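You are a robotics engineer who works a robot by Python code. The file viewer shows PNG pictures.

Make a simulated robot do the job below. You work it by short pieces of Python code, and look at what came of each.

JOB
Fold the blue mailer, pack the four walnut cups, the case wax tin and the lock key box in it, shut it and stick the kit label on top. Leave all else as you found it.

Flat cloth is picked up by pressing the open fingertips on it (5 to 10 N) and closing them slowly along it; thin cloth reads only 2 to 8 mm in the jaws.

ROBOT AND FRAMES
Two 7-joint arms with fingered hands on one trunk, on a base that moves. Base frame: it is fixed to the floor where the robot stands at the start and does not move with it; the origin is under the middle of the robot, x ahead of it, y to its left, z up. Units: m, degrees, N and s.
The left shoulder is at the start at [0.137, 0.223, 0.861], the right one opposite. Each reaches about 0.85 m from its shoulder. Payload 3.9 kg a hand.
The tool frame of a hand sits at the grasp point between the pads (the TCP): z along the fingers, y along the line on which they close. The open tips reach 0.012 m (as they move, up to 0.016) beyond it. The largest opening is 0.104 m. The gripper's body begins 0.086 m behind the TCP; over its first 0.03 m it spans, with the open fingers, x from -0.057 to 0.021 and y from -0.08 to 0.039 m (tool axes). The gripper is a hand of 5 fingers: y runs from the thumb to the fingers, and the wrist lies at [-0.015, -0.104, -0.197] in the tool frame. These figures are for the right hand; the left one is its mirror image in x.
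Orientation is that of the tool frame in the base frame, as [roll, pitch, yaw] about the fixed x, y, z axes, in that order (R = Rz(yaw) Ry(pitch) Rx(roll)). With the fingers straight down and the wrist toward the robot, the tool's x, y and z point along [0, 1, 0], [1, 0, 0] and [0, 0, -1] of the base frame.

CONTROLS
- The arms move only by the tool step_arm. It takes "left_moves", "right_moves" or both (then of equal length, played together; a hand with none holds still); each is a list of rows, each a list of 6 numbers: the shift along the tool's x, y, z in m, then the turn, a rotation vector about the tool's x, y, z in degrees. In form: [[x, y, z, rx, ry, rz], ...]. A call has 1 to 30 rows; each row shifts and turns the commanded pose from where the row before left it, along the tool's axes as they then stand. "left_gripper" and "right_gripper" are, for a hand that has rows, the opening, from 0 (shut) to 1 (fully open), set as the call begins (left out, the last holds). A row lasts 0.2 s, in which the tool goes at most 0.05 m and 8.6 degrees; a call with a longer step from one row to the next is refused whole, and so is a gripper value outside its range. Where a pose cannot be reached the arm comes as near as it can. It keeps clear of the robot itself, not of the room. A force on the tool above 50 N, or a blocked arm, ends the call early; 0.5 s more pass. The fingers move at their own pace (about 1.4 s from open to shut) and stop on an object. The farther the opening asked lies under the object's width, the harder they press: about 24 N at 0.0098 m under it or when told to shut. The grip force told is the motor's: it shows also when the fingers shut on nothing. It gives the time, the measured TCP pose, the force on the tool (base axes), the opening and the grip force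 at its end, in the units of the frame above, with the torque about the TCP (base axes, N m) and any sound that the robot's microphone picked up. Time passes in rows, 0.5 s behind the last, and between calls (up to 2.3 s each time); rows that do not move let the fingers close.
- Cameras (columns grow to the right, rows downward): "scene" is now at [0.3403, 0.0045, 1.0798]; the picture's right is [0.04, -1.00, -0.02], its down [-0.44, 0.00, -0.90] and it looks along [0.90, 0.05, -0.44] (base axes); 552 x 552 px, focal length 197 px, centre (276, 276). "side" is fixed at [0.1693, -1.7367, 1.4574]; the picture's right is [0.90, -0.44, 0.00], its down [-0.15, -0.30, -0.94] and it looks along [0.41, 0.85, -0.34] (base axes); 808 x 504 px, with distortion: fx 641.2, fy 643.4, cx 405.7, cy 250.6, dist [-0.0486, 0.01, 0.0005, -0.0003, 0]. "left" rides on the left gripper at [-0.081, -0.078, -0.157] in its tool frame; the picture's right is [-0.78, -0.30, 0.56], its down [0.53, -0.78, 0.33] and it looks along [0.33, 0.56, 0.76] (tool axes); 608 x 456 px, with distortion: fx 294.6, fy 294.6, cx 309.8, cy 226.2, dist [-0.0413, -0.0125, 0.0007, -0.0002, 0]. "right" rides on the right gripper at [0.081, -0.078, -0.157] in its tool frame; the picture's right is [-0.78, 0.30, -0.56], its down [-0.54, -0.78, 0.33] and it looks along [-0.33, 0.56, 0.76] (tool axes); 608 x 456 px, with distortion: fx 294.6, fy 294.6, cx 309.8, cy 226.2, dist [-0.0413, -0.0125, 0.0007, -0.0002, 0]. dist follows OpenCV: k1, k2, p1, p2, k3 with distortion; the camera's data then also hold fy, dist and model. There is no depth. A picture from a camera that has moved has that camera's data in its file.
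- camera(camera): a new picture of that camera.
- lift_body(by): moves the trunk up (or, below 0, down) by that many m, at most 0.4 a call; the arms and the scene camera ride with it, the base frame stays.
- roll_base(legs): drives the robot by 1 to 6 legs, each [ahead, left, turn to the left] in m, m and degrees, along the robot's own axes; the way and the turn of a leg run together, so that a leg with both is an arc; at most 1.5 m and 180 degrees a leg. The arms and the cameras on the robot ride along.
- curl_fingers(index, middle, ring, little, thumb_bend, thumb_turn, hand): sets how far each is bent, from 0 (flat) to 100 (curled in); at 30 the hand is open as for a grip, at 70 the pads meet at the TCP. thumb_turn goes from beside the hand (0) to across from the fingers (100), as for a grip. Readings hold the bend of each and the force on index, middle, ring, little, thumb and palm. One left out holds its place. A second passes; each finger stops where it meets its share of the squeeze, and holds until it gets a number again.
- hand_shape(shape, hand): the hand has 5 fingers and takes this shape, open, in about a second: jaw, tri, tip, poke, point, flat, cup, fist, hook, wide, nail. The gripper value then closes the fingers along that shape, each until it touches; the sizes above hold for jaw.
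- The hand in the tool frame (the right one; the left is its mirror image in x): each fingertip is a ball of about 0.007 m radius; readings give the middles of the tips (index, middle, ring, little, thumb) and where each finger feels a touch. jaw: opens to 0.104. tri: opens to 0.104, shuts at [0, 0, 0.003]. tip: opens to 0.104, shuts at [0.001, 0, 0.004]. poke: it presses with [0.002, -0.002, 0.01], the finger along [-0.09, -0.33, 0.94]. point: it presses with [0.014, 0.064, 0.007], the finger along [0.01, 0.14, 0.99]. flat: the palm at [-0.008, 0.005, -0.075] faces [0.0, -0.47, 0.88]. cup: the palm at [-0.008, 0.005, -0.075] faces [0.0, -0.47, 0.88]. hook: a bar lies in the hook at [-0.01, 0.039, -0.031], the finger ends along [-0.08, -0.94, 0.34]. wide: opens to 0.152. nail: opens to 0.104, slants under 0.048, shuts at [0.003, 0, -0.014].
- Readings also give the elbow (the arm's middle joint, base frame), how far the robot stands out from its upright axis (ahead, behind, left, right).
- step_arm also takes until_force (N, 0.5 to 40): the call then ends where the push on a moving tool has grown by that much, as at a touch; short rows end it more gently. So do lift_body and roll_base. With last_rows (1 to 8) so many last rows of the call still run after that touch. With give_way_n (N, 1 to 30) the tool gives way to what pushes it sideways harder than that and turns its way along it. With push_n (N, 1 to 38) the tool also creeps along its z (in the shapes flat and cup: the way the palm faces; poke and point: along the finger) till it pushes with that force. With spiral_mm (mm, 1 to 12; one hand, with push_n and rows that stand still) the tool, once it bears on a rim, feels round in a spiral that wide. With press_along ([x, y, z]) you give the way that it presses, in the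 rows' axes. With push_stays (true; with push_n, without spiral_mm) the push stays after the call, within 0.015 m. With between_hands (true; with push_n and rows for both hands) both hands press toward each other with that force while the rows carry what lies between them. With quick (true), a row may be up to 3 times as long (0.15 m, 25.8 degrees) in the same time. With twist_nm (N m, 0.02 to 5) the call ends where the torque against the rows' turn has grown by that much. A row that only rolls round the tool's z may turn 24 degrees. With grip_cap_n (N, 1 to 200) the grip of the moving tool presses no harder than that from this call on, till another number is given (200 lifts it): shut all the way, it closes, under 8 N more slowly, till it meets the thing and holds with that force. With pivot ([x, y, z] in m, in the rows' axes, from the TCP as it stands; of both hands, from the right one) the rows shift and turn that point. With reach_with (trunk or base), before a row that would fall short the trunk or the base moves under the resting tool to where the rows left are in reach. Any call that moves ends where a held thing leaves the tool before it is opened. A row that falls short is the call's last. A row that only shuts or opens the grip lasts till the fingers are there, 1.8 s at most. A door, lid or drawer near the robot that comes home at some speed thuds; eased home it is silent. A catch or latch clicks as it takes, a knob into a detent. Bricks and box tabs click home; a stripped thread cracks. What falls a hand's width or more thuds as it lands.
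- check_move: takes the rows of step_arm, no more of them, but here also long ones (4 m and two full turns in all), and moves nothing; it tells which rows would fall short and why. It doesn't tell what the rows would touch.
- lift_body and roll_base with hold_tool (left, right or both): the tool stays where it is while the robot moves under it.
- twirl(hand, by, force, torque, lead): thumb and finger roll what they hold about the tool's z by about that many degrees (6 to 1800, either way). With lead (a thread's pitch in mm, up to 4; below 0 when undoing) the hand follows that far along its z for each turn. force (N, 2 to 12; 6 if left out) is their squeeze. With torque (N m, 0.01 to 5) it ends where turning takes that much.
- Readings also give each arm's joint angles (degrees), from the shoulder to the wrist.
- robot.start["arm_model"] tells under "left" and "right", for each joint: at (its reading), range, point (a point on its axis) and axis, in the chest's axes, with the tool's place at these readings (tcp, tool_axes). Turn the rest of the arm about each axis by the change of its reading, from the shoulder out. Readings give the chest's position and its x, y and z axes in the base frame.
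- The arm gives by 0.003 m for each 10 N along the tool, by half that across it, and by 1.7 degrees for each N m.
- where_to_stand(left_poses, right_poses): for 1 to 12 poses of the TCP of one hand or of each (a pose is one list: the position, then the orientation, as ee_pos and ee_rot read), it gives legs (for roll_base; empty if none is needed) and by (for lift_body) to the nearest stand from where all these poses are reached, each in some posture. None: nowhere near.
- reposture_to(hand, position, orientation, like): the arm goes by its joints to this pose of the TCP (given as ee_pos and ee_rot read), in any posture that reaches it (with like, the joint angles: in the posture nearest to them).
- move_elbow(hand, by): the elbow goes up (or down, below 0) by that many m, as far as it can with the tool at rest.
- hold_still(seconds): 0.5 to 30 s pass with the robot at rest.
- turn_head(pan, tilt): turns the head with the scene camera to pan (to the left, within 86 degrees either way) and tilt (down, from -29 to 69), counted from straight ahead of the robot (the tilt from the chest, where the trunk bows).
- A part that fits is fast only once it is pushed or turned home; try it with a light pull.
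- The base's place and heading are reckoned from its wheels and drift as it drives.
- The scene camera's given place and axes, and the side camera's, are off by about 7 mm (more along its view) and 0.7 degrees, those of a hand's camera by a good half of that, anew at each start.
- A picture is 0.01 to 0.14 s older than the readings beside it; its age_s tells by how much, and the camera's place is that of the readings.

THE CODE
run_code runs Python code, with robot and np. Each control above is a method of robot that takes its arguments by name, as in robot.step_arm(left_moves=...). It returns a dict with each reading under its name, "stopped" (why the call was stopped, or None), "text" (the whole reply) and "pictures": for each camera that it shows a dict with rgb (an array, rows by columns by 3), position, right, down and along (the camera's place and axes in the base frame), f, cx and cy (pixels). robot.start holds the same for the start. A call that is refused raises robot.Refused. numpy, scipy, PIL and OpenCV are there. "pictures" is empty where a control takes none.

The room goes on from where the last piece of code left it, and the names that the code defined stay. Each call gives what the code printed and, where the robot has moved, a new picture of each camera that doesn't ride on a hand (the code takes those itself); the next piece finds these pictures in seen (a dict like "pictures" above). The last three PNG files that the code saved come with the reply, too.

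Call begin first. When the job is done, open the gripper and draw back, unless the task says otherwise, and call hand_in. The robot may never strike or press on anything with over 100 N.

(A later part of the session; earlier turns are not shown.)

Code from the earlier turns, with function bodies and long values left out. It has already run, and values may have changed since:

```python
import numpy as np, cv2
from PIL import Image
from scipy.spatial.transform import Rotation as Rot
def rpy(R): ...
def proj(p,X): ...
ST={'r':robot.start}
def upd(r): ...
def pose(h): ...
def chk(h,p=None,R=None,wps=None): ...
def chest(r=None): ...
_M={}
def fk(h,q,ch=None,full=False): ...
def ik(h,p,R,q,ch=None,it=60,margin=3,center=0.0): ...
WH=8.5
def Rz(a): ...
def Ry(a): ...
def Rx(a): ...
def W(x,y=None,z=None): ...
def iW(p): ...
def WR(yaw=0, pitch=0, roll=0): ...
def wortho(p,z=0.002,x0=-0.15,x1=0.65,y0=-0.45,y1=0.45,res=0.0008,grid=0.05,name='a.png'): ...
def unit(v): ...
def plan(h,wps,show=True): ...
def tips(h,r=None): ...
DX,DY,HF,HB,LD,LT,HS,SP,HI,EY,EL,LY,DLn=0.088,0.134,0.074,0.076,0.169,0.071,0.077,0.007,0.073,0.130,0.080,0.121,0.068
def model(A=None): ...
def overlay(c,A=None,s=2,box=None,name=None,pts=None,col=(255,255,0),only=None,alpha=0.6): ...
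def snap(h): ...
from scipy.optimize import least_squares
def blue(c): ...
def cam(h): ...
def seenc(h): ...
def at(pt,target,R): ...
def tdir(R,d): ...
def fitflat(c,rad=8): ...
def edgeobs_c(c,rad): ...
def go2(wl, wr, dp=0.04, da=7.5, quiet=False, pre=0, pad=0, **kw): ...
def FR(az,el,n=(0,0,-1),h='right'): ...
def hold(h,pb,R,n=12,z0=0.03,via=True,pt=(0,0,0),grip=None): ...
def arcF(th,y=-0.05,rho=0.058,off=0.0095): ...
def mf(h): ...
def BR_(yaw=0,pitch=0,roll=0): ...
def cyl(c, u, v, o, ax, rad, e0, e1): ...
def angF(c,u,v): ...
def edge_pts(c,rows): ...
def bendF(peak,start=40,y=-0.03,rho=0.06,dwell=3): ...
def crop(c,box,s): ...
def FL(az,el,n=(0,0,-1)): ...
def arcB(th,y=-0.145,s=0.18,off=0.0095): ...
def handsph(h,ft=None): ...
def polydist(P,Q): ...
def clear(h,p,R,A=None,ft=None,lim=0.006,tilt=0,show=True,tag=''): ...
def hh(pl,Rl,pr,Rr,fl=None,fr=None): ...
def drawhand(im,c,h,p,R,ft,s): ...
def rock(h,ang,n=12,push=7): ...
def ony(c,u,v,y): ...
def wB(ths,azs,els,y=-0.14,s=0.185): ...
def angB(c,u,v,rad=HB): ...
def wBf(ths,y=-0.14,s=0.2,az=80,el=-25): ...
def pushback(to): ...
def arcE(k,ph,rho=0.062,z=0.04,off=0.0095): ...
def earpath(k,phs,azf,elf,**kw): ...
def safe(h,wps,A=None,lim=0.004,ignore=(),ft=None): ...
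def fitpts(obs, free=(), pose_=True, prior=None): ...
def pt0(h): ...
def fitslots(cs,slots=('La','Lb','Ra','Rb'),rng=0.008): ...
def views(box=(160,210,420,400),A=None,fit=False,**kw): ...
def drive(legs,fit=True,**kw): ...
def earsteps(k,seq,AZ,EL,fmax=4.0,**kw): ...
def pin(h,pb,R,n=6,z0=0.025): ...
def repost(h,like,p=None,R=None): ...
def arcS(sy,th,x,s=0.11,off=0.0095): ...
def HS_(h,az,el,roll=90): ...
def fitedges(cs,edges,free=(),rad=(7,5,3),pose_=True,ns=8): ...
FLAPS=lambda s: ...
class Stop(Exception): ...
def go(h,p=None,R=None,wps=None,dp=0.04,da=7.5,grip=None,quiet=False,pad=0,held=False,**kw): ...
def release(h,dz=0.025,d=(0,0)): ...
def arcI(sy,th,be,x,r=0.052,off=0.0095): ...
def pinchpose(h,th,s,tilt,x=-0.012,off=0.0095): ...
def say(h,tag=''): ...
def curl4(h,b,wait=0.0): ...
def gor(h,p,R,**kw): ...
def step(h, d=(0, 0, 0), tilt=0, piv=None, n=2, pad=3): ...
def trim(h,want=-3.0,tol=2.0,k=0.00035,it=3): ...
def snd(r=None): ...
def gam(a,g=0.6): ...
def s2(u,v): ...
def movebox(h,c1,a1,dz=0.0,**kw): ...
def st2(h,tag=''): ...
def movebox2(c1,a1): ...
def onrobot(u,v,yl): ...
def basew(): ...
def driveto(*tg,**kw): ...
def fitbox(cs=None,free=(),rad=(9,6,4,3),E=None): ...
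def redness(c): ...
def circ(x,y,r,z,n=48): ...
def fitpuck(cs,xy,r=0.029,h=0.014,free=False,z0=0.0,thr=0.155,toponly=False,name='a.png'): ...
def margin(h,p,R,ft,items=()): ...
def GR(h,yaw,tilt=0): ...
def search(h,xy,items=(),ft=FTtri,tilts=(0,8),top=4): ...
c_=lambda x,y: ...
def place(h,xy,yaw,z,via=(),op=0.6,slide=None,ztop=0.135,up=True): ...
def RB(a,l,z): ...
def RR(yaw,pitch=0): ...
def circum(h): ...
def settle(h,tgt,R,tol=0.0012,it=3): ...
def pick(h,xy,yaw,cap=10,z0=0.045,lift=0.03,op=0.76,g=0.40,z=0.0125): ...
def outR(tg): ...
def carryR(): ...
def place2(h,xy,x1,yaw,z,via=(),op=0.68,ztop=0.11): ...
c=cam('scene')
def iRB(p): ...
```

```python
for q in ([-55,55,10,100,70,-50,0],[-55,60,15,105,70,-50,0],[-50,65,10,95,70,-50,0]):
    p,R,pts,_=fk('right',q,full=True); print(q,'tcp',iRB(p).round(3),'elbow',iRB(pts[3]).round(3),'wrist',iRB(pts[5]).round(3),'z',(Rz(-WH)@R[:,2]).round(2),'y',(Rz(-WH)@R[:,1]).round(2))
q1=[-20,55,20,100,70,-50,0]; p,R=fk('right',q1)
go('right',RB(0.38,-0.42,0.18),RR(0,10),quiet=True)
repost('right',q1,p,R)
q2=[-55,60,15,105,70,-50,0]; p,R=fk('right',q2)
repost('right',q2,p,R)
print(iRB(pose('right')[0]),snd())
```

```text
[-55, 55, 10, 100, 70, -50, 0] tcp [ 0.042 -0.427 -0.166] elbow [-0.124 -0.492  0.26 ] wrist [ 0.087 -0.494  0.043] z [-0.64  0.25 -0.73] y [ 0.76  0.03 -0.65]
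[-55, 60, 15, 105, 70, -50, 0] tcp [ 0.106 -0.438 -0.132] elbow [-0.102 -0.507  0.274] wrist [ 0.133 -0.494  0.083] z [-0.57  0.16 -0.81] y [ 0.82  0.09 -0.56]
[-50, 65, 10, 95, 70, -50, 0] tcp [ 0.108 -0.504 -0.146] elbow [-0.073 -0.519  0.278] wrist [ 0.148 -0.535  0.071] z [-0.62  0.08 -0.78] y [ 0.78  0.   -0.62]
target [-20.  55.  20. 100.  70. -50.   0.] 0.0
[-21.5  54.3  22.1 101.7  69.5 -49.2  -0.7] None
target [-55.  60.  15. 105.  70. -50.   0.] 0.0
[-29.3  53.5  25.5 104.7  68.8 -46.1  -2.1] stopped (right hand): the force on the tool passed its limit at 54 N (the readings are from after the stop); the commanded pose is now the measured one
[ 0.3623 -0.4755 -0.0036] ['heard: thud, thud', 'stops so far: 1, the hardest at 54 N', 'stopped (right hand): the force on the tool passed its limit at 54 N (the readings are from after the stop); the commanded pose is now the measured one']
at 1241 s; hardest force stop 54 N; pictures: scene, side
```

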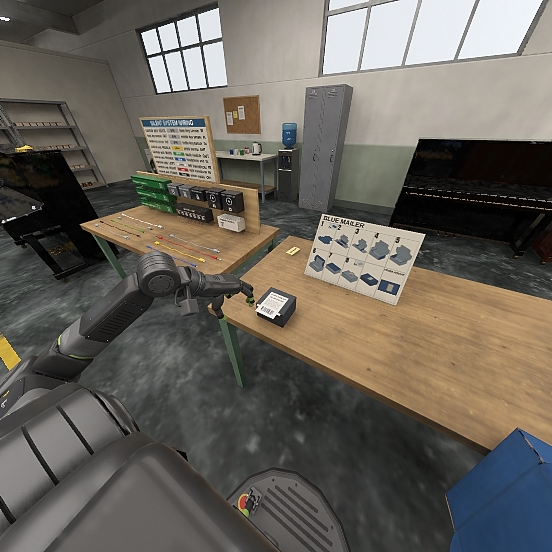

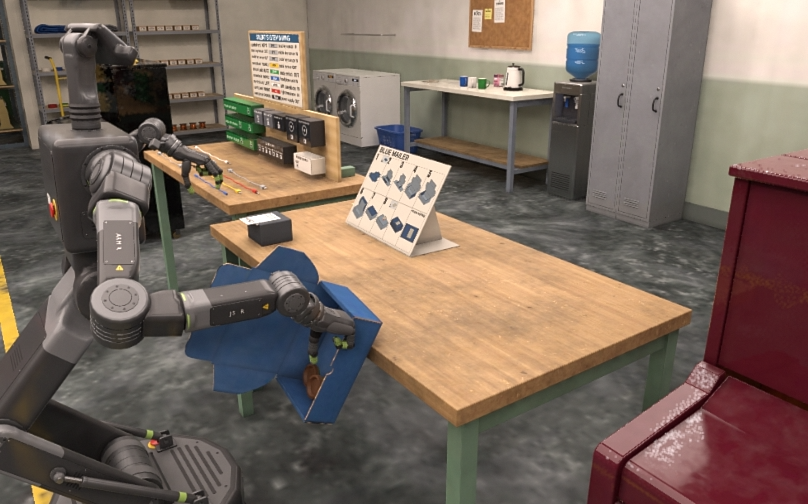

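```python
print(ST['r']['text'])
cS=snap('side'); Image.fromarray(cS['rgb']).crop((130,220,450,504)).resize((1280,1136),Image.LANCZOS).save('a.png')
cR=cam('right'); Image.fromarray(cR['rgb']).resize((1216,912),Image.LANCZOS).save('b.png')
cC=cam('scene'); Image.fromarray(cC['rgb']).resize((1104,1104),Image.LANCZOS).save('c.png')
print(tips('right').round(3), mf('right'), iW(pose('right')[0]))
```

```text
t: 1240.5
left_ee_pos: [0.4473, 0.2533, 0.981]
left_ee_rot: [170.2, -0.3, 74.0]
left_wrist_force: [-0.5, 0.5, -0.6]
left_torque: [0.01, -0.04, 0.02]
left_grip_width: 0.0639
left_finger_force: 0.0
left_shape: tri
left_bend: [45.0, 45.0, 95.0, 96.0, 46.0, 99.0]
left_finger forces: [0.1, 0.0, 0.0, 0.1, 0.0, 0.0]
left_fingertips: [[-0.0083, 0.0386, 0.0032], [0.0093, 0.0385, 0.0041], [0.0248, -0.007, -0.0558], [0.037, -0.0076, -0.0617], [-0.0006, -0.0399, 0.0034]]
left_joint angles: [-10.2, 61.0, 31.1, 134.2, 74.8, -73.8, 4.5]
left_elbow: [0.068, 0.3824, 1.0101]
right_ee_pos: [0.5664, -0.5446, 0.7769]
right_ee_rot: [176.1, -9.8, 97.3]
right_wrist_force: [-5.2, 0.5, -0.5]
right_torque: [-0.15, -0.48, -0.06]
right_grip_width: 0.0718
right_finger_force: 0.1
right_shape: tri
right_bend: [40.0, 47.0, 95.0, 96.0, 39.0, 99.0]
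right_finger forces: [0.1, 5.9, 4.4, 0.0, 0.0, 4.9]
right_fingertips: [[0.009, 0.046, 0.0039], [-0.0115, 0.0359, 0.0059], [-0.0252, -0.0061, -0.0558], [-0.0373, -0.0092, -0.0617], [0.0001, -0.0469, 0.003]]
right_touch: [-, [-0.0131, 0.0355, -0.0816], [-0.0215, 0.0097, -0.0373], -, -]
right_joint angles: [-29.3, 53.5, 25.5, 104.7, 68.8, -46.1, -2.1]
right_elbow: [0.1511, -0.6203, 0.9867]
trunk travel left (down, up): [-0.276, 0.116]
robot x, y, heading: [0.1385, -0.1271, 8.4]
stands out: [0.427, 0.382, 0.59, 0.576]
chest position: [0.1231, -0.1297, 1.1593]
chest axes: [[0.9872, 0.1515, -0.0504], [-0.1517, 0.9884, 0.0012], [0.05, 0.0064, 0.9987]]
head pan, tilt: [29.9, 35.1]
heard: thud, thud
stops so far: 1, the hardest at 54 N
stopped (right hand): the force on the tool passed its limit at 54 N (the readings are from after the stop); the commanded pose is now the measured one
[[-0.04  -0.118 -0.003]
 [-0.05  -0.137 -0.009]
 [-0.097 -0.16   0.047]
 [-0.1   -0.173  0.05 ]
 [-0.132 -0.124 -0.01 ]] [-5.07  1.26 -0.5 ] [-0.0859 -0.1258 -0.0036]
at 1241 s; pictures: a.png, b.png, c.png
```

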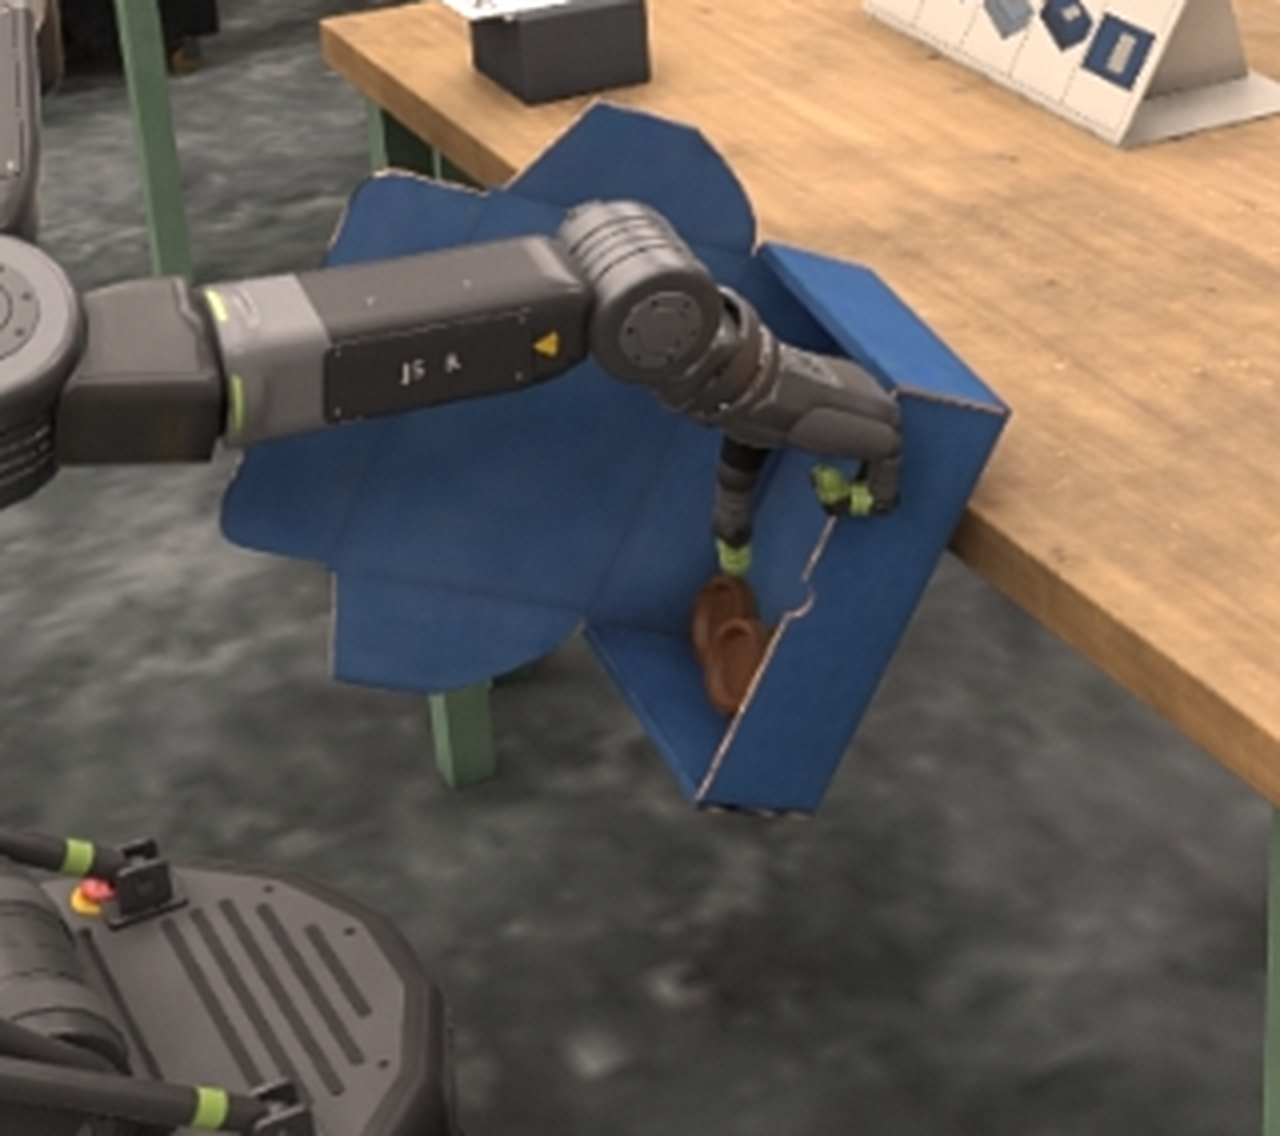

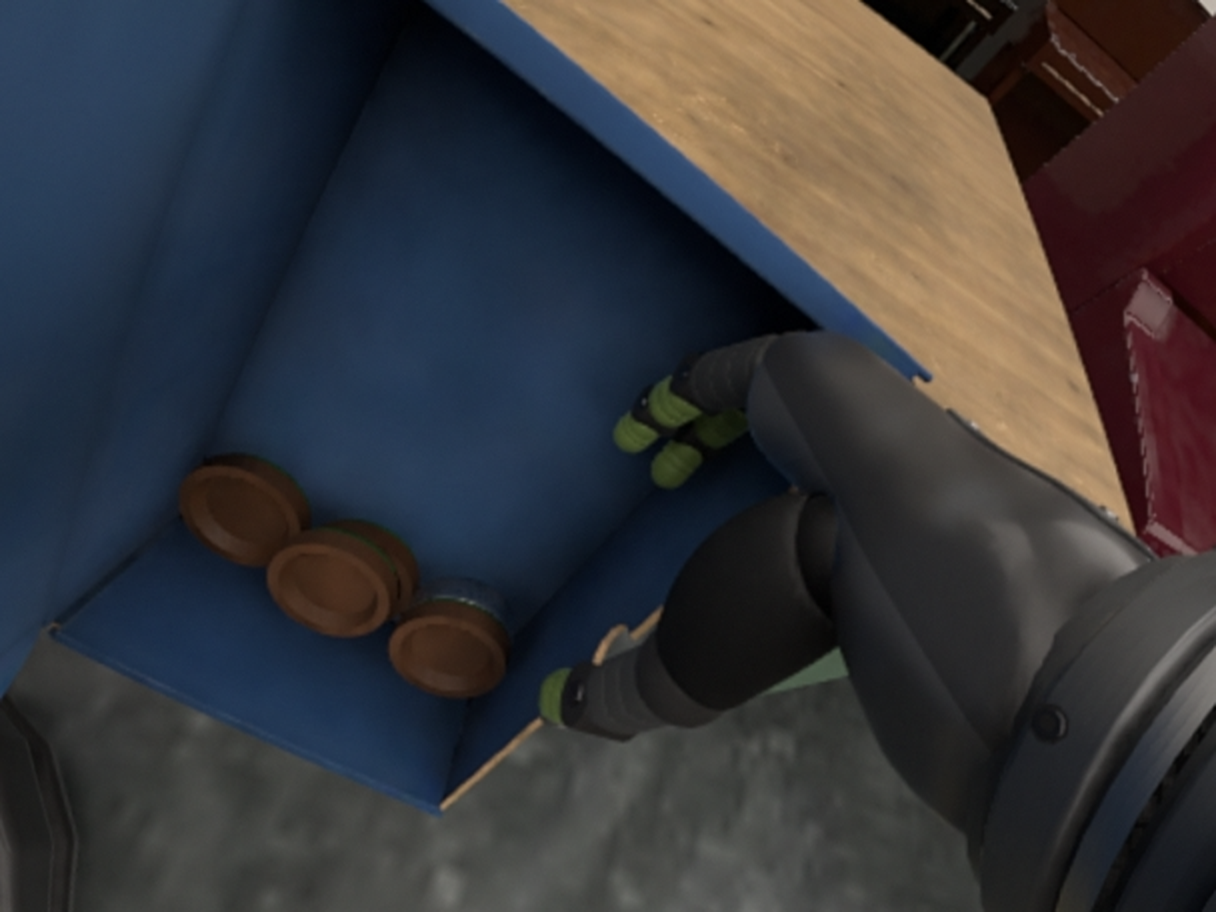

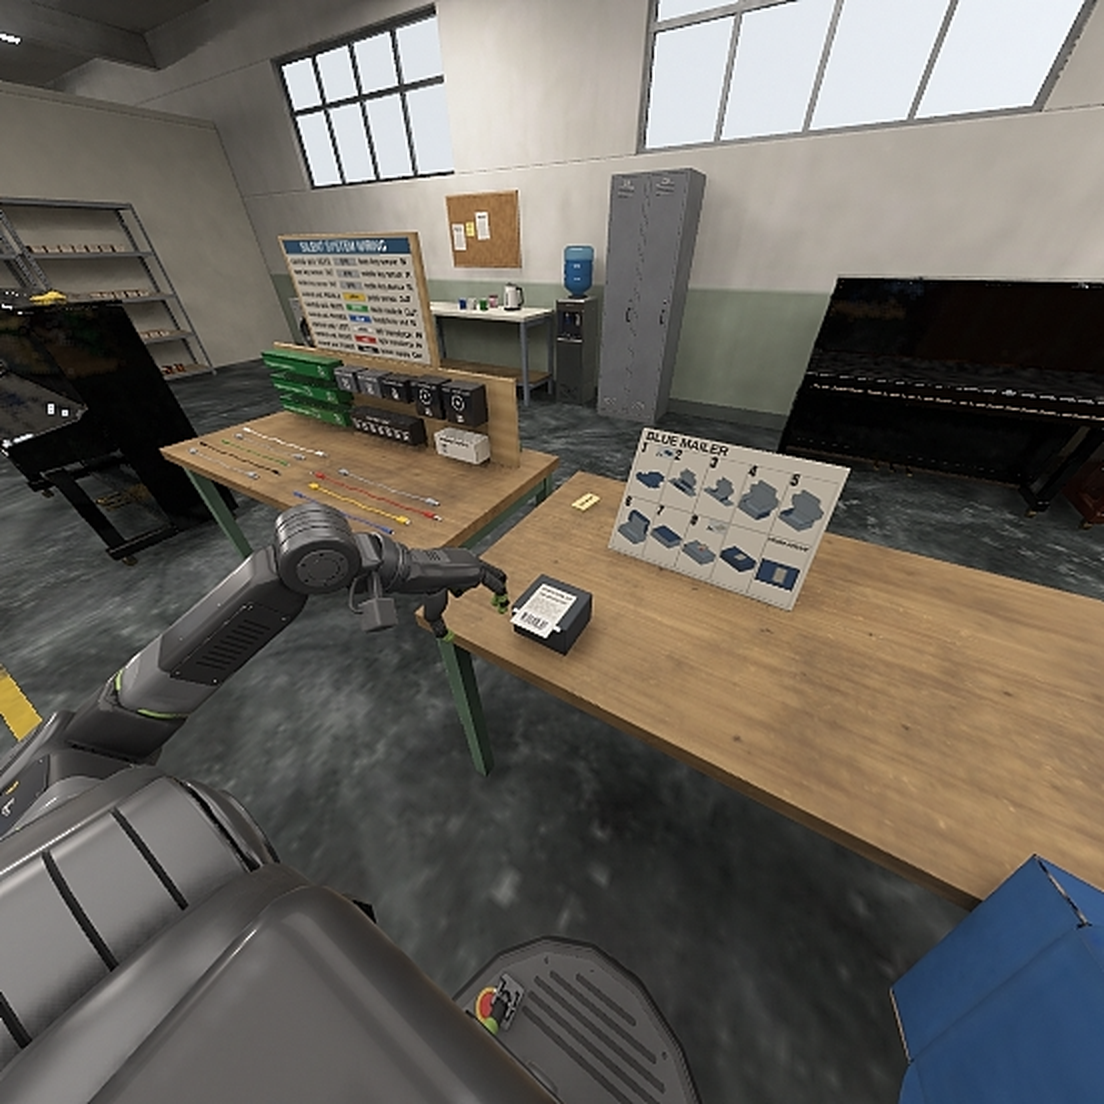

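```python
cS=cam('side'); cR=cam('right'); cC=cam('scene'); cL=cam('left')
FLb=(-DX,DY,0);FLt=(-DX,DY,0.078);BLb=(DX,DY,0);BLt=(DX,DY,0.078);FRb=(-DX,-DY,0);FRt=(-DX,-DY,0.078);BRb=(DX,-DY,0);BRt=(DX,-DY,0.078)
def s4(u,v): return (130+u/4-0.5,220+v/4-0.5)
def s2(u,v): return (u/2-0.5,v/2-0.5)
OB=[(cS,s4(1008,412),FLb),(cS,s4(893,390),FLt),(cS,s4(762,245),BLt),(cS,s4(870,268),BLb),(cS,s4(698,805),FRt),(cS,s4(815,812),FRb),(cS,s4(583,625),BRt),
    (cR,s2(440,812),FRt),(cR,s2(50,632),BRt),(cR,s2(930,378),FLt),(cC,s2(1035,856),BLb),(cC,s2(892,990),BLt)]
def fit6(OB,x0,sideoff=True):
    def f(x):
        R=Rot.from_rotvec(x[3:6]).as_matrix(); o=[]
        for c,uv,P in OB:
            off=x[6:8] if c['rgb'].shape[1]==808 else 0
            o+=list(proj(c,W(x[:3]+R@np.array(P)))[0]+off-uv)
        return np.r_[o,x[6:8]*0.2]
    so=least_squares(f,x0,loss='soft_l1',x_scale=[.01]*3+[.05]*3+[2,2]); print(so.fun.round(1)); return so.x
R0=Ry(-60)@Rz(-90)@np.eye(3); R0=np.array([[0,1,0],[-1,0,0],[0,0,1.]]).T
R0=Ry(-60)@np.array([[0,1,0],[1,0,0],[0,0,1.]])
R0=Ry(-60)@Rz(-90)@Rz(0)
best=None
for yaw in (-90,90,0,180):
    x=fit6(OB,np.r_[-0.05,-0.05,-0.06,Rot.from_matrix(Ry(-60)@Rz(yaw)).as_rotvec(),0,0]); print(yaw,x.round(3))
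```

```text
[  0.1  -2.   43.8  24.   40.8  23.4  -1.   -2.3  -0.2   0.5 -48.3 -19.5  -0.2   0.6  -1.5   0.    1.2   0.4 -96.3 -21.2   0.9   2.3  44.9 -75.7  -0.1  -1. ]
-90 [-0.093 -0.06  -0.01  -2.5   -2.261 -0.823 -0.275 -5.036]
[  0.1  -2.   43.8  24.   40.8  23.4  -1.   -2.3  -0.2   0.5 -48.3 -19.5  -0.2   0.6  -1.5   0.    1.2   0.4 -96.3 -21.2   0.9   2.3  44.9 -75.7  -0.1  -1. ]
90 [-0.093 -0.06  -0.01  -2.5   -2.261 -0.823 -0.275 -5.036]
[   2.    -0.5   35.1   22.4   16.9   19.1  -16.4   -4.8   -0.1    1.   -38.   -15.5  -21.3   -0.5  -36.9    0.9    0.1    5.  -159.1 -105.3    2.8   -1.3
   29.   -82.1    2.4    4.9]
0 [-0.114 -0.031  0.056 -1.923 -2.353 -0.951 12.194 24.422]
[  0.1  -2.   43.8  24.   40.8  23.4  -1.   -2.3  -0.2   0.5 -48.3 -19.5  -0.2   0.6  -1.5   0.    1.2   0.4 -96.3 -21.2   0.9   2.3  44.9 -75.7  -0.1  -1. ]
180 [-0.093 -0.06  -0.01   2.027  1.834  0.668 -0.275 -5.036]
at 1241 s; pictures: none, as the robot has not moved
```

```python
OB=[(c,uv,(P[0],-P[1],P[2])) for c,uv,P in OB]
x=fit6(OB,np.r_[-0.05,-0.05,-0.06,Rot.from_matrix(Ry(-60)@Rz(90)).as_rotvec(),0,0]); print(x.round(3))
B6={'p':x[:3].copy(),'R':Rot.from_rotvec(x[3:6]).as_matrix(),'off':x[6:8].copy()}
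print(B6['R'].round(3))
def b6(P): return B6['p']+np.array(P,float)@B6['R'].T
def ib6(Pw): return (np.array(Pw,float)-B6['p'])@B6['R']
def ov6(c,A=None,s=2,box=None,extra=None):
    im=np.ascontiguousarray(np.array(Image.fromarray(c['rgb']).resize((int(c['rgb'].shape[1]*s),int(c['rgb'].shape[0]*s)),Image.LANCZOS))); ov=im.copy()
    off=B6['off'] if c['rgb'].shape[1]==808 else 0
    for k,p in model(A).items():
        if k.startswith(('slot','e')): continue
        for i in range(len(p)):
            Q=W(b6(np.linspace(p[i],p[(i+1)%len(p)],8)))
            ok=((Q-c['position'])@c['along'])/np.linalg.norm(Q-c['position'],axis=1)>0.45
            if ok.sum()<2: continue
            uv=(proj(c,Q[ok])+off+0.5)*s-0.5; cv2.polylines(ov,[np.int32(uv*8)],False,(255,255,0),1,cv2.LINE_AA,3)
    if extra is not None:
        for u in (proj(c,W(np.array(extra)))+off+0.5)*s-0.5: cv2.circle(ov,(int(u[0]),int(u[1])),3,(255,0,0),-1)
    im=cv2.addWeighted(ov,0.6,im,0.4,0)
    if box: im=im[int(box[1]*s):int(box[3]*s),int(box[0]*s):int(box[2]*s)]
    return im
Image.fromarray(ov6(cS,s=4,box=(130,220,450,504))).save('a.png'); Image.fromarray(ov6(cR)).save('b.png')
for n,P in dict(FLb=FLb,FLt=FLt,BLb=BLb,BLt=BLt,FRb=FRb,FRt=FRt,BRb=BRb,BRt=BRt).items(): print(n,b6(P).round(3))
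print('tips in box',ib6(tips('right')).round(3))
p,R=pose('right'); print('touch',ib6(iW(p+np.array([[-0.0131,0.0355,-0.0816],[-0.0215,0.0097,-0.0373]])@R.T)).round(3))
print('tool axes in box',(B6['R'].T@Rz(-WH)@R).round(2), ib6(iW(p)))
for k in ('Lid','T','DL','DR'): print(k,b6(model()[k]).round(3).tolist())
print('edge in box',ib6([[0,y,0] for y in (-0.2,-0.15,-0.1,-0.05,0,0.05)]).round(3))
```

```text
[  0.4  -1.2   0.4  -1.7  -0.8  -1.2  -0.6  -0.3   0.    1.8   0.1   2.3   0.2   2.9   0.3   0.7  -0.2  -0.7  -0.9   0.    0.5   0.5  97.5 -31.9   0.   -0.3]
[-0.036 -0.057 -0.054 -0.818 -0.911  1.268  0.178 -1.28 ]
[[ 0.066 -0.421 -0.905]
 [ 0.992  0.127  0.013]
 [ 0.109 -0.898  0.426]]
FLb [-0.099 -0.127 -0.184]
FLt [-0.169 -0.126 -0.151]
BLb [-0.087  0.047 -0.165]
BLt [-0.158  0.048 -0.132]
FRb [ 0.014 -0.161  0.057]
FRt [-0.056 -0.16   0.09 ]
BRb [0.026 0.013 0.076]
BRt [-0.045  0.014  0.109]
tips in box [[-0.055 -0.053  0.024]
 [-0.076 -0.045  0.03 ]
 [-0.095 -0.078  0.096]
 [-0.108 -0.081  0.101]
 [-0.068 -0.008  0.105]]
touch [[-0.083 -0.121  0.073]
 [-0.09  -0.07   0.073]]
tool axes in box [[ 1.    0.04  0.06]
 [-0.04 -0.48  0.87]
 [ 0.07 -0.87 -0.48]] [-0.0661 -0.0333  0.0654]
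Lid [[-0.152, 0.048, -0.12], [-0.304, 0.052, -0.048], [-0.203, 0.022, 0.17], [-0.05, 0.017, 0.097]]
T [[-0.302, 0.052, -0.043], [-0.352, 0.053, -0.02], [-0.36, 0.053, -0.011], [-0.36, 0.051, 0.001], [-0.276, 0.026, 0.181], [-0.266, 0.025, 0.189], [-0.254, 0.024, 0.189], [-0.205, 0.022, 0.165]]
DL [[-0.155, 0.048, -0.118], [-0.172, 0.051, -0.135], [-0.203, 0.055, -0.146], [-0.249, 0.059, -0.149], [-0.305, 0.06, -0.122], [-0.298, 0.052, -0.051]]
DR [[-0.053, 0.018, 0.099], [-0.051, 0.014, 0.122], [-0.062, 0.011, 0.153], [-0.09, 0.008, 0.191], [-0.146, 0.01, 0.217], [-0.196, 0.021, 0.167]]
edge in box [[-0.134 -0.082 -0.012]
 [-0.084 -0.076 -0.011]
 [-0.035 -0.069 -0.01 ]
 [ 0.015 -0.063 -0.01 ]
 [ 0.065 -0.057 -0.009]
 [ 0.114 -0.05  -0.009]]
at 1241 s; pictures: a.png, b.png
```

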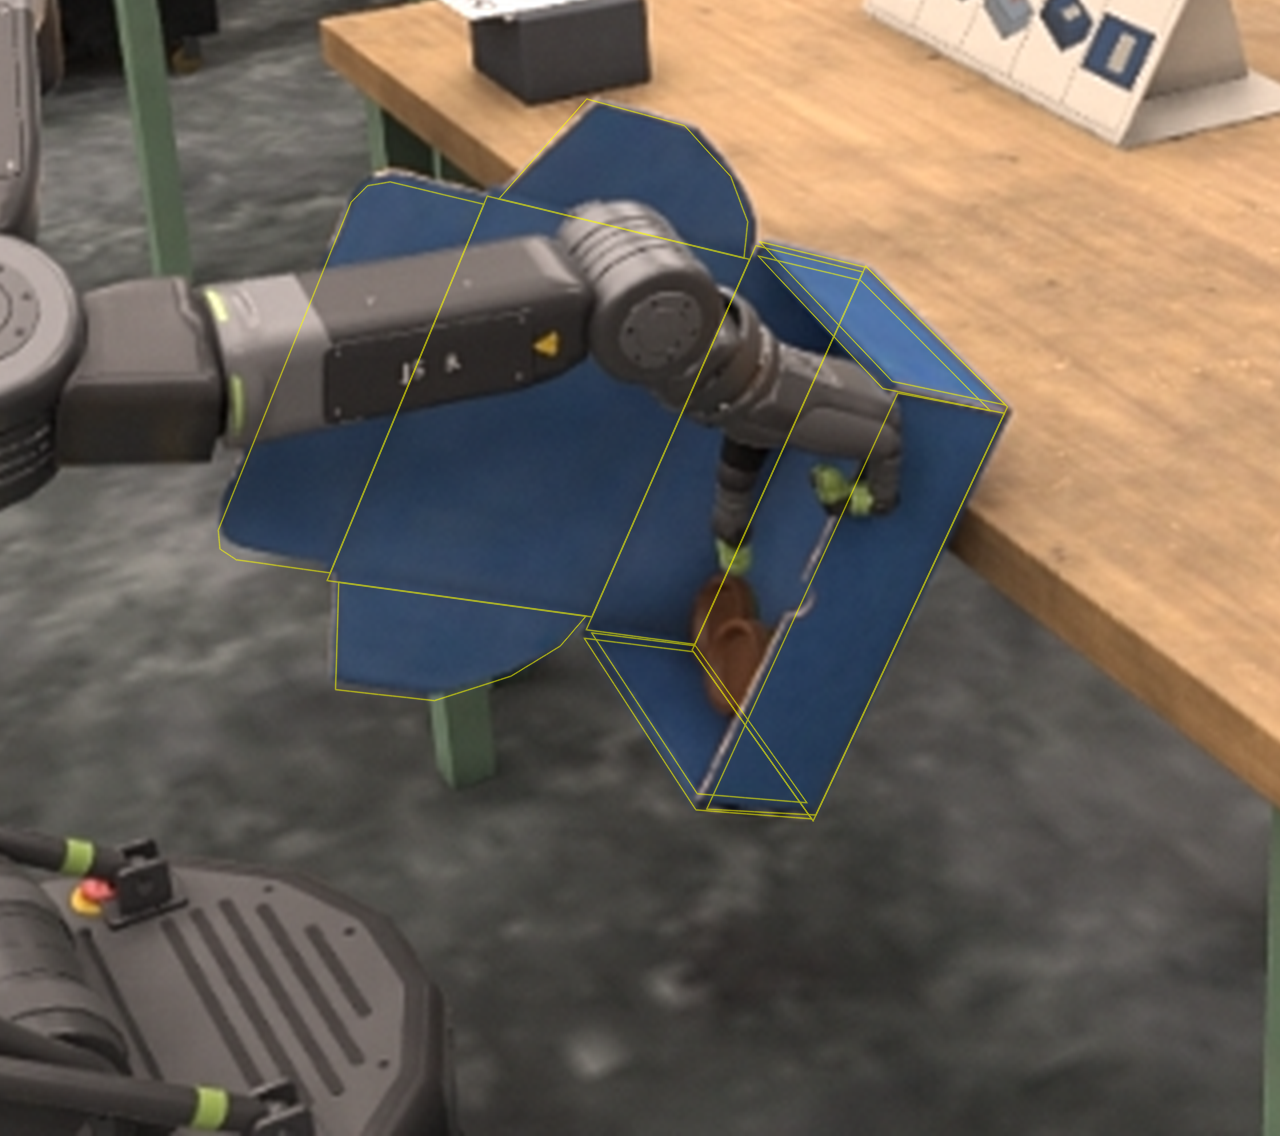

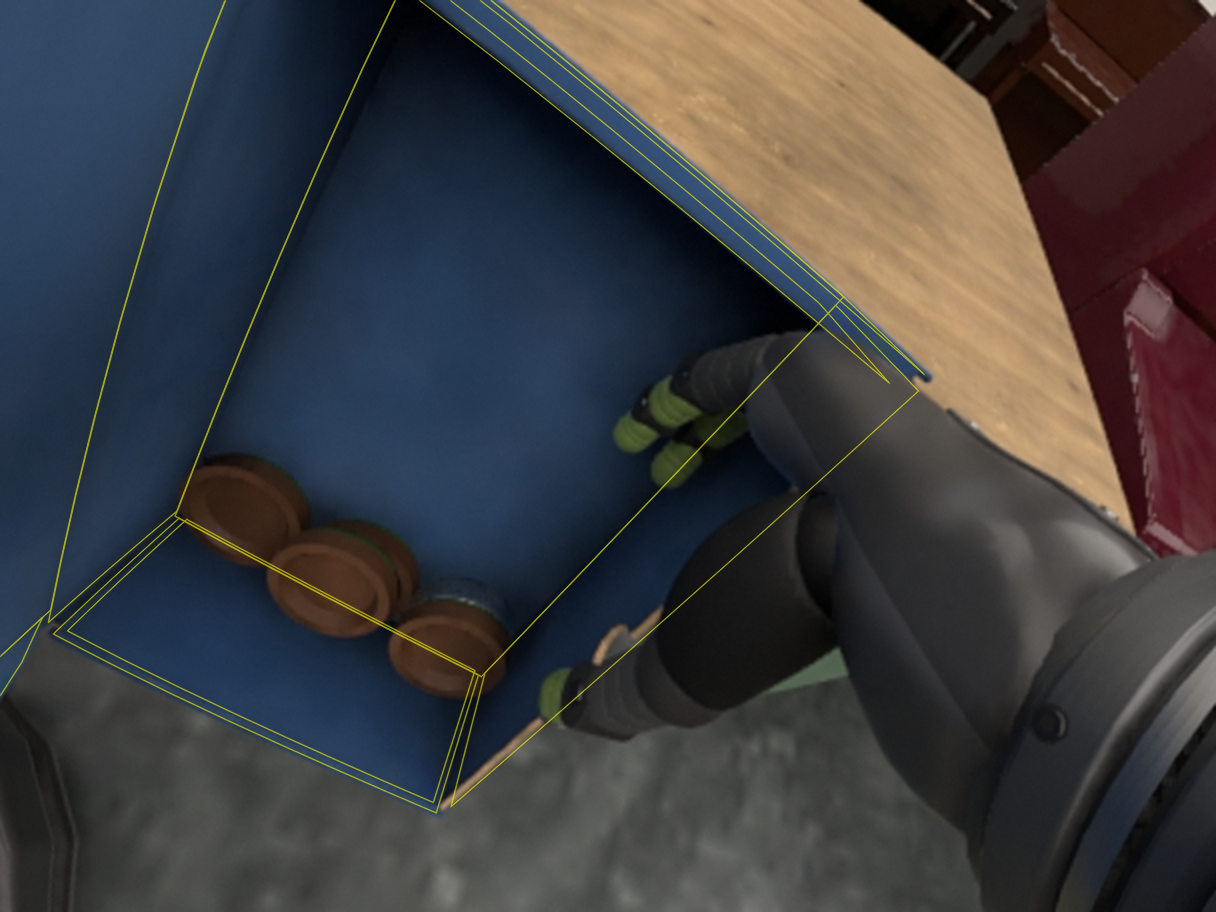

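```python
def clear6(h,p,R,ft=None,A=None,top=4):
    C,r,nm=handsph(h,ft); P=ib6(iW(p+C@R.T)); out={}
    for k,Q in model(A).items():
        if k.startswith(('slot','e')): continue
        d=polydist(P,Q)-r-0.0015
        for part in set(nm):
            out[k+'-'+part]=round(1000*d[np.array(nm)==part].min())
    return sorted(out.items(),key=lambda t:t[1])[:top]
def flappose(a=0.085,b=0.03,tilt=0):
    M=model(); o=M['DR'][0]; u=unit(M['DR'][5]-M['DR'][0]); n=unit(np.cross(M['DR'][3]-o,u)); v=np.cross(u,n); v=v if v[1]<0 else -v; n=n if n[0]<0 else -n
    P=b6(o+(a-0.004)*u+b*v); y=B6['R']@n; z=unit(np.array([0,0,-1.])+y*y[2]); x=np.cross(y,z)
    R=Rz(WH)@np.stack([x,y,z],1)@Ry(tilt); return W(P),R
JL=lambda w:np.array([[-0.006,0.007+w/2,0.004],[0.011,0.007+w/2,0.004],[0.027,0.008+w/2,0],[0.042,0.01+w/2,-0.014],[0,-0.008-w/2,0.003]])
p,R=flappose(); print(iW(p),(Rz(-WH)@R).round(2))
for w in (0.05,0.003): print(w,clear6('left',p,R,JL(w),top=7),hh(p,R,*pose('right'),fl=JL(w)))
pre=p-0.085*R[:,2]
wps=[(W(-0.08,0.45,0.26),WR(-35)),(W(-0.10,0.2,0.28),R),(pre,R),(p,R)]
plan('left',wps); chk('left',wps=wps)
print(clear6('right',*pose('right'),top=8))
```

```text
[-0.114   0.0147  0.1604] [[ 1.   -0.09  0.01]
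 [-0.09 -0.99  0.13]
 [-0.   -0.14 -0.99]]
0.05 [('DR-middletip', 23), ('DR-thumbtip', 23), ('DR-index', 23), ('DR-indextip', 23), ('DR-thumb', 24), ('DR-ringtip', 24), ('DR-little', 26)] (43, 'index', 'camera')
0.003 [('DR-middletip', -1), ('DR-indextip', -1), ('DR-thumbtip', 0), ('DR-ringtip', 0), ('DR-littletip', 3), ('DR-index', 6), ('DR-ring', 6)] (52, 'index', 'camera')
 q [  66.   36.  -40.  133.   66. -103.   41.] err 0.000 elbow [-0.179  0.759  0.269] wrist [-0.157  0.522  0.457]
 q [ 81.  -6. -56.  90.  80. -95.  -6.] err 0.000 elbow [-0.107  0.527  0.323] wrist [-0.078  0.275  0.49 ]
 q [ 95. -19. -80.  70.  91. -62.  -5.] err 0.075 elbow [-0.125  0.448  0.394] wrist [-0.102  0.149  0.44 ]
 q [ 81. -19. -79.  68.  76. -65.  -6.] err 0.114 elbow [-0.129  0.448  0.32 ] wrist [-0.084  0.152  0.366]
left hand would fall short: row 7, 8 (row 7: joint 2 at its end (1 is at the shoulder); short by 0.049 m and 0.0 degrees; no clear posture reaches the last pose from here; it does with the base -0.071 m ahead and -0.071 to the left; it does with the tool turned by [-10.0, -11.0, -1.0] degrees about the base axes; with reach_with the robot looks for a place from which the rows are in reach)
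left fingertips at the last pose, as now bent (base frame): [[0.507, -0.447, 0.934], [0.525, -0.446, 0.934], [0.539, -0.408, 0.999], [0.551, -0.407, 1.006], [0.512, -0.369, 0.945]]
[('F-ring', -7), ('IR-palm', -7), ('F-palm', -6), ('IR-middle', -5), ('IR-index', -4), ('F-ringtip', -3), ('F-middle', 0), ('SR-palm', 0)]
at 1241 s; pictures: scene, side
```

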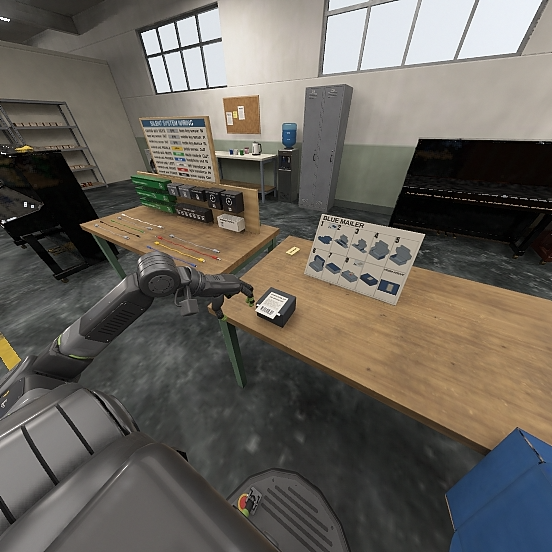

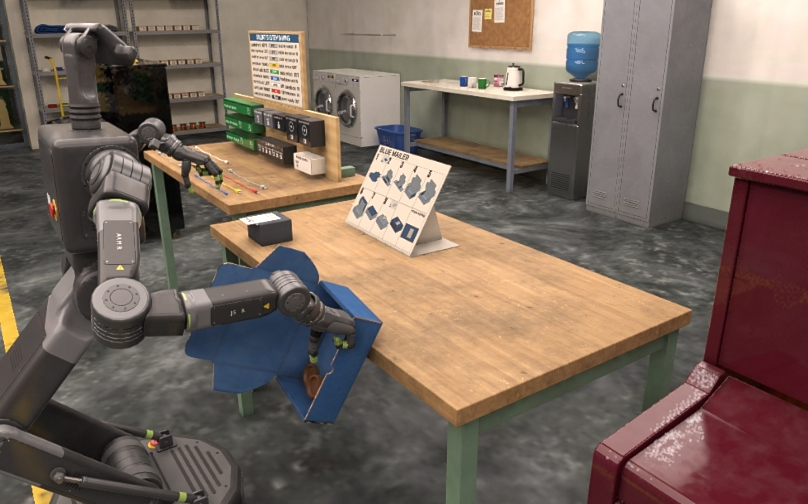

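```python
rng=np.random.default_rng(0)
def gik(h,p,R,n=10,seeds=(),ch=None):
    m=_M[h]; best=None; out=[]
    for i in range(n+len(seeds)):
        q0=seeds[i] if i<len(seeds) else m['lo']+(m['hi']-m['lo'])*rng.uniform(0.15,0.85,7)
        q,e1,e2=ik(h,p,R,q0,ch=ch,it=60,margin=1); out.append((e1+0.003*e2,q))
    out.sort(key=lambda t:t[0]); return out
print(_M['left']['lo'],_M['left']['hi'])
for a,b in ((0.085,0.03),(0.11,0.03)):
  for tilt in (-30,-15,0,15,30,45):
    for lean in (0,8):
        p,R=flappose(a,b,tilt); R=R@Rx(-lean)
        o=gik('left',p,R,n=3,seeds=[[81,-19,-79,68,76,-65,-6],[60,-10,-60,90,80,-80,0]])
        _,_,pts,_=fk('left',o[0][1],full=True)
        print(a,tilt,lean,'z',(Rz(-WH)@R[:,2]).round(2),'err %.3f'%o[0][0],o[0][1].round(),'wrist',iW(pts[5]).round(3),hh(p,R,*pose('right'),fl=JL(0.05))[0],clear6('left',p,R,JL(0.05),top=1))
```

```text
[ -66.  -23. -147.    2. -164. -115. -172.] [170. 147. 147. 144. 164. 115. 172.]
0.085 -30 0 z [-0.49  0.16 -0.86] err 0.086 [ 74. -19. -74.  62.  91. -68.  -5.] wrist [-0.048  0.164  0.33 ] 47 [('DR-middletip', 23)]
0.085 -30 8 z [-0.5   0.02 -0.87] err 0.053 [ 78. -19. -80.  57. 106. -61. -13.] wrist [-0.028  0.165  0.322] 47 [('DR-index', 18)]
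0.085 -15 0 z [-0.25  0.15 -0.96] err 0.067 [ 80. -19. -79.  64.  91. -64. -10.] wrist [-0.062  0.156  0.35 ] 46 [('DR-middletip', 23)]
0.085 -15 8 z [-0.26  0.02 -0.97] err 0.067 [ 92. -19. -96.  58. 114. -49. -13.] wrist [-0.034  0.161  0.341] 47 [('DR-index', 18)]
0.085 0 0 z [ 0.01  0.13 -0.99] err 0.077 [ 82. -19. -79.  68.  76. -65.  -5.] wrist [-0.079  0.154  0.366] 43 [('DR-middletip', 23)]
0.085 0 8 z [-0. -0. -1.] err 0.047 [ 80. -19. -79.  68.  78. -59.  -8.] wrist [-0.08   0.153  0.354] 45 [('DR-index', 18)]
0.085 15 0 z [ 0.27  0.11 -0.96] err 0.073 [ 88. -19. -89.  74.  71. -60.   1.] wrist [-0.118  0.146  0.358] 36 [('DR-palm', 18)]
0.085 15 8 z [ 0.25 -0.03 -0.97] err 0.054 [ 85. -19. -86.  73.  68. -56.  -2.] wrist [-0.115  0.147  0.354] 41 [('DR-palm', 15)]
0.085 30 0 z [ 0.51  0.07 -0.86] err 0.095 [ 82. -10. -89.  95.  48. -56.   3.] wrist [-0.167  0.2    0.333] 30 [('DR-palm', 15)]
0.085 30 8 z [ 0.49 -0.07 -0.87] err 0.035 [ 93. -21. -97.  81.  58. -50.   9.] wrist [-0.166  0.143  0.336] 34 [('DR-palm', 13)]
0.085 45 0 z [ 0.71  0.03 -0.7 ] err 0.103 [ 61. -10. -79. 100.  23. -66. -15.] wrist [-0.196  0.213  0.303] 23 [('DR-thumb', 16)]
0.085 45 8 z [ 0.69 -0.11 -0.71] err 0.053 [ 69. -19. -85.  88.  27. -68.  -6.] wrist [-0.199  0.155  0.31 ] 26 [('DR-palm', 14)]
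0.11 -30 0 z [-0.49  0.16 -0.86] err 0.079 [ 73. -19. -72.  64.  91. -71.  -4.] wrist [-0.054  0.165  0.34 ] 32 [('DR-little', 22)]
0.11 -30 8 z [-0.5   0.02 -0.87] err 0.044 [ 81. -19. -83.  60. 109. -59. -10.] wrist [-0.044  0.159  0.332] 32 [('DR-little', 17)]
0.11 -15 0 z [-0.25  0.15 -0.96] err 0.062 [ 82. -19. -81.  68.  91. -63.  -5.] wrist [-0.084  0.152  0.36 ] 32 [('DR-middletip', 23)]
0.11 -15 8 z [-0.26  0.02 -0.97] err 0.054 [ 91. -19. -92.  62. 109. -50.  -9.] wrist [-0.057  0.154  0.355] 32 [('DR-index', 18)]
0.11 0 0 z [ 0.01  0.13 -0.99] err 0.082 [ 83. -19. -79.  71.  76. -66.  -0.] wrist [-0.094  0.152  0.377] 30 [('DR-middletip', 23)]
0.11 0 8 z [-0. -0. -1.] err 0.044 [ 81. -19. -79.  72.  76. -60.  -3.] wrist [-0.102  0.152  0.365] 32 [('DR-index', 18)]
0.11 15 0 z [ 0.27  0.11 -0.96] err 0.099 [ 90. -10. -88.  91.  70. -53.   5.] wrist [-0.147  0.198  0.371] 27 [('DR-middletip', 23)]
0.11 15 8 z [ 0.25 -0.03 -0.97] err 0.059 [ 84. -19. -84.  77.  65. -60.   3.] wrist [-0.134  0.148  0.365] 31 [('DR-index', 18)]
0.11 30 0 z [ 0.51  0.07 -0.86] err 0.102 [ 90. -19. -92.  84.  55. -66.  12.] wrist [-0.173  0.15   0.352] 21 [('DR-middletip', 23)]
0.11 30 8 z [ 0.49 -0.07 -0.87] err 0.037 [  99.  -20. -100.   87.   59.  -47.   16.] wrist [-0.186  0.153  0.346] 26 [('DR-index', 18)]
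0.11 45 0 z [ 0.71  0.03 -0.7 ] err 0.118 [ 90. -10. -89. 102.  46. -60.   4.] wrist [-0.199  0.209  0.374] 15 [('DR-middletip', 23)]
0.11 45 8 z [ 0.69 -0.11 -0.71] err 0.068 [ 71. -19. -86.  92.  28. -71.  -2.] wrist [-0.215  0.161  0.319] 21 [('DR-index', 18)]
at 1241 s; pictures: none, as the robot has not moved
```

```python
def bik(h,p,R,q0,ch=None,mg=1.0):
    m=_M[h]; ch=ch or chest(); lo=m['lo']+mg; hi=m['hi']-mg
    def f(q):
        pc,Rc=fk(h,q,ch); return np.r_[p-pc,0.25*Rot.from_matrix(R@Rc.T).as_rotvec(),(q-q0)*2e-6]
    q0=np.clip(np.array(q0,float),lo+0.1,hi-0.1); so=least_squares(f,q0,bounds=(lo,hi),max_nfev=60,x_scale=10.0)
    return so.x,np.linalg.norm(so.fun[:6])
for a,b in ((0.085,0.03),(0.11,0.03)):
  for tilt in (-15,0,15,30,45):
    for lean in (0,8):
        p,R=flappose(a,b,tilt); R=R@Rx(-lean)
        q,e=bik('left',p,R,np.array([81,-15,-79,68,76,-65,-6.]))
        _,_,pts,_=fk('left',q,full=True)
        print(a,tilt,lean,'err %.4f'%e,q.round(),'wrist',iW(pts[5]).round(3),'elbow',iW(pts[3]).round(3))
p,R=flappose(0.085,0.03,15)
print(robot.where_to_stand(left_poses=[list(map(float,p))+list(map(float,rpy(R)))],right_poses=[list(ST['r']['right_ee_pos'])+list(ST['r']['right_ee_rot'])])['text'])
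```

```text
0.085 -15 0 err 0.0419 [ 89. -22. -90.  58. 108. -58. -14.] wrist [-0.058  0.139  0.354] elbow [-0.131  0.433  0.359]
0.085 -15 8 err 0.0210 [ 88. -22. -90.  57. 109. -54. -17.] wrist [-0.052  0.141  0.344] elbow [-0.132  0.433  0.351]
0.085 0 0 err 0.0328 [ 90. -22. -90.  66.  92. -56.  -8.] wrist [-0.098  0.132  0.363] elbow [-0.131  0.433  0.365]
0.085 0 8 err 0.0117 [ 89. -22. -90.  65.  93. -51. -11.] wrist [-0.092  0.133  0.354] elbow [-0.131  0.433  0.357]
0.085 15 0 err 0.0275 [ 90. -22. -90.  74.  73. -57.  -1.] wrist [-0.141  0.13   0.361] elbow [-0.131  0.433  0.361]
0.085 15 8 err 0.0060 [ 88. -22. -90.  73.  73. -52.  -3.] wrist [-0.136  0.13   0.353] elbow [-0.131  0.433  0.353]
0.085 30 0 err 0.0261 [ 86. -22. -90.  82.  52. -61.   3.] wrist [-0.184  0.135  0.346] elbow [-0.133  0.433  0.34 ]
0.085 30 8 err 0.0041 [ 84. -22. -90.  81.  51. -56.   2.] wrist [-0.18   0.134  0.34 ] elbow [-0.134  0.433  0.333]
0.085 45 0 err 0.0265 [ 77. -22. -90.  88.  30. -68.   1.] wrist [-0.223  0.142  0.318] elbow [-0.142  0.433  0.294]
0.085 45 8 err 0.0040 [ 76. -22. -90.  87.  29. -63.  -0.] wrist [-0.219  0.141  0.314] elbow [-0.143  0.433  0.292]
0.11 -15 0 err 0.0376 [ 91. -22. -90.  62. 107. -58. -10.] wrist [-0.076  0.135  0.364] elbow [-0.131  0.433  0.367]
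0.11 -15 8 err 0.0164 [ 89. -22. -90.  61. 109. -54. -13.] wrist [-0.072  0.136  0.355] elbow [-0.131  0.433  0.359]
0.11 0 0 err 0.0310 [ 92. -22. -90.  69.  91. -56.  -4.] wrist [-0.117  0.131  0.374] elbow [-0.13   0.433  0.375]
0.11 0 8 err 0.0095 [ 91. -22. -90.  69.  92. -52.  -6.] wrist [-0.113  0.131  0.366] elbow [-0.131  0.433  0.366]
0.11 15 0 err 0.0282 [ 92. -22. -90.  78.  73. -58.   3.] wrist [-0.161  0.132  0.372] elbow [-0.13   0.433  0.372]
0.11 15 8 err 0.0065 [ 90. -22. -90.  77.  71. -53.   2.] wrist [-0.158  0.132  0.364] elbow [-0.131  0.433  0.363]
0.11 30 0 err 0.0294 [ 88. -22. -90.  86.  52. -63.   7.] wrist [-0.203  0.139  0.356] elbow [-0.132  0.433  0.35 ]
0.11 30 8 err 0.0072 [ 86. -22. -90.  85.  50. -58.   6.] wrist [-0.201  0.138  0.35 ] elbow [-0.133  0.433  0.342]
0.11 45 0 err 0.0319 [ 78. -22. -90.  92.  30. -71.   4.] wrist [-0.241  0.149  0.327] elbow [-0.14   0.433  0.301]
0.11 45 8 err 0.0092 [ 77. -22. -90.  91.  29. -66.   3.] wrist [-0.238  0.148  0.324] elbow [-0.141  0.433  0.297]
legs: [[0.0, -0.075, 0.0]]
by: 0.0
at 1241 s; pictures: scene, side
```

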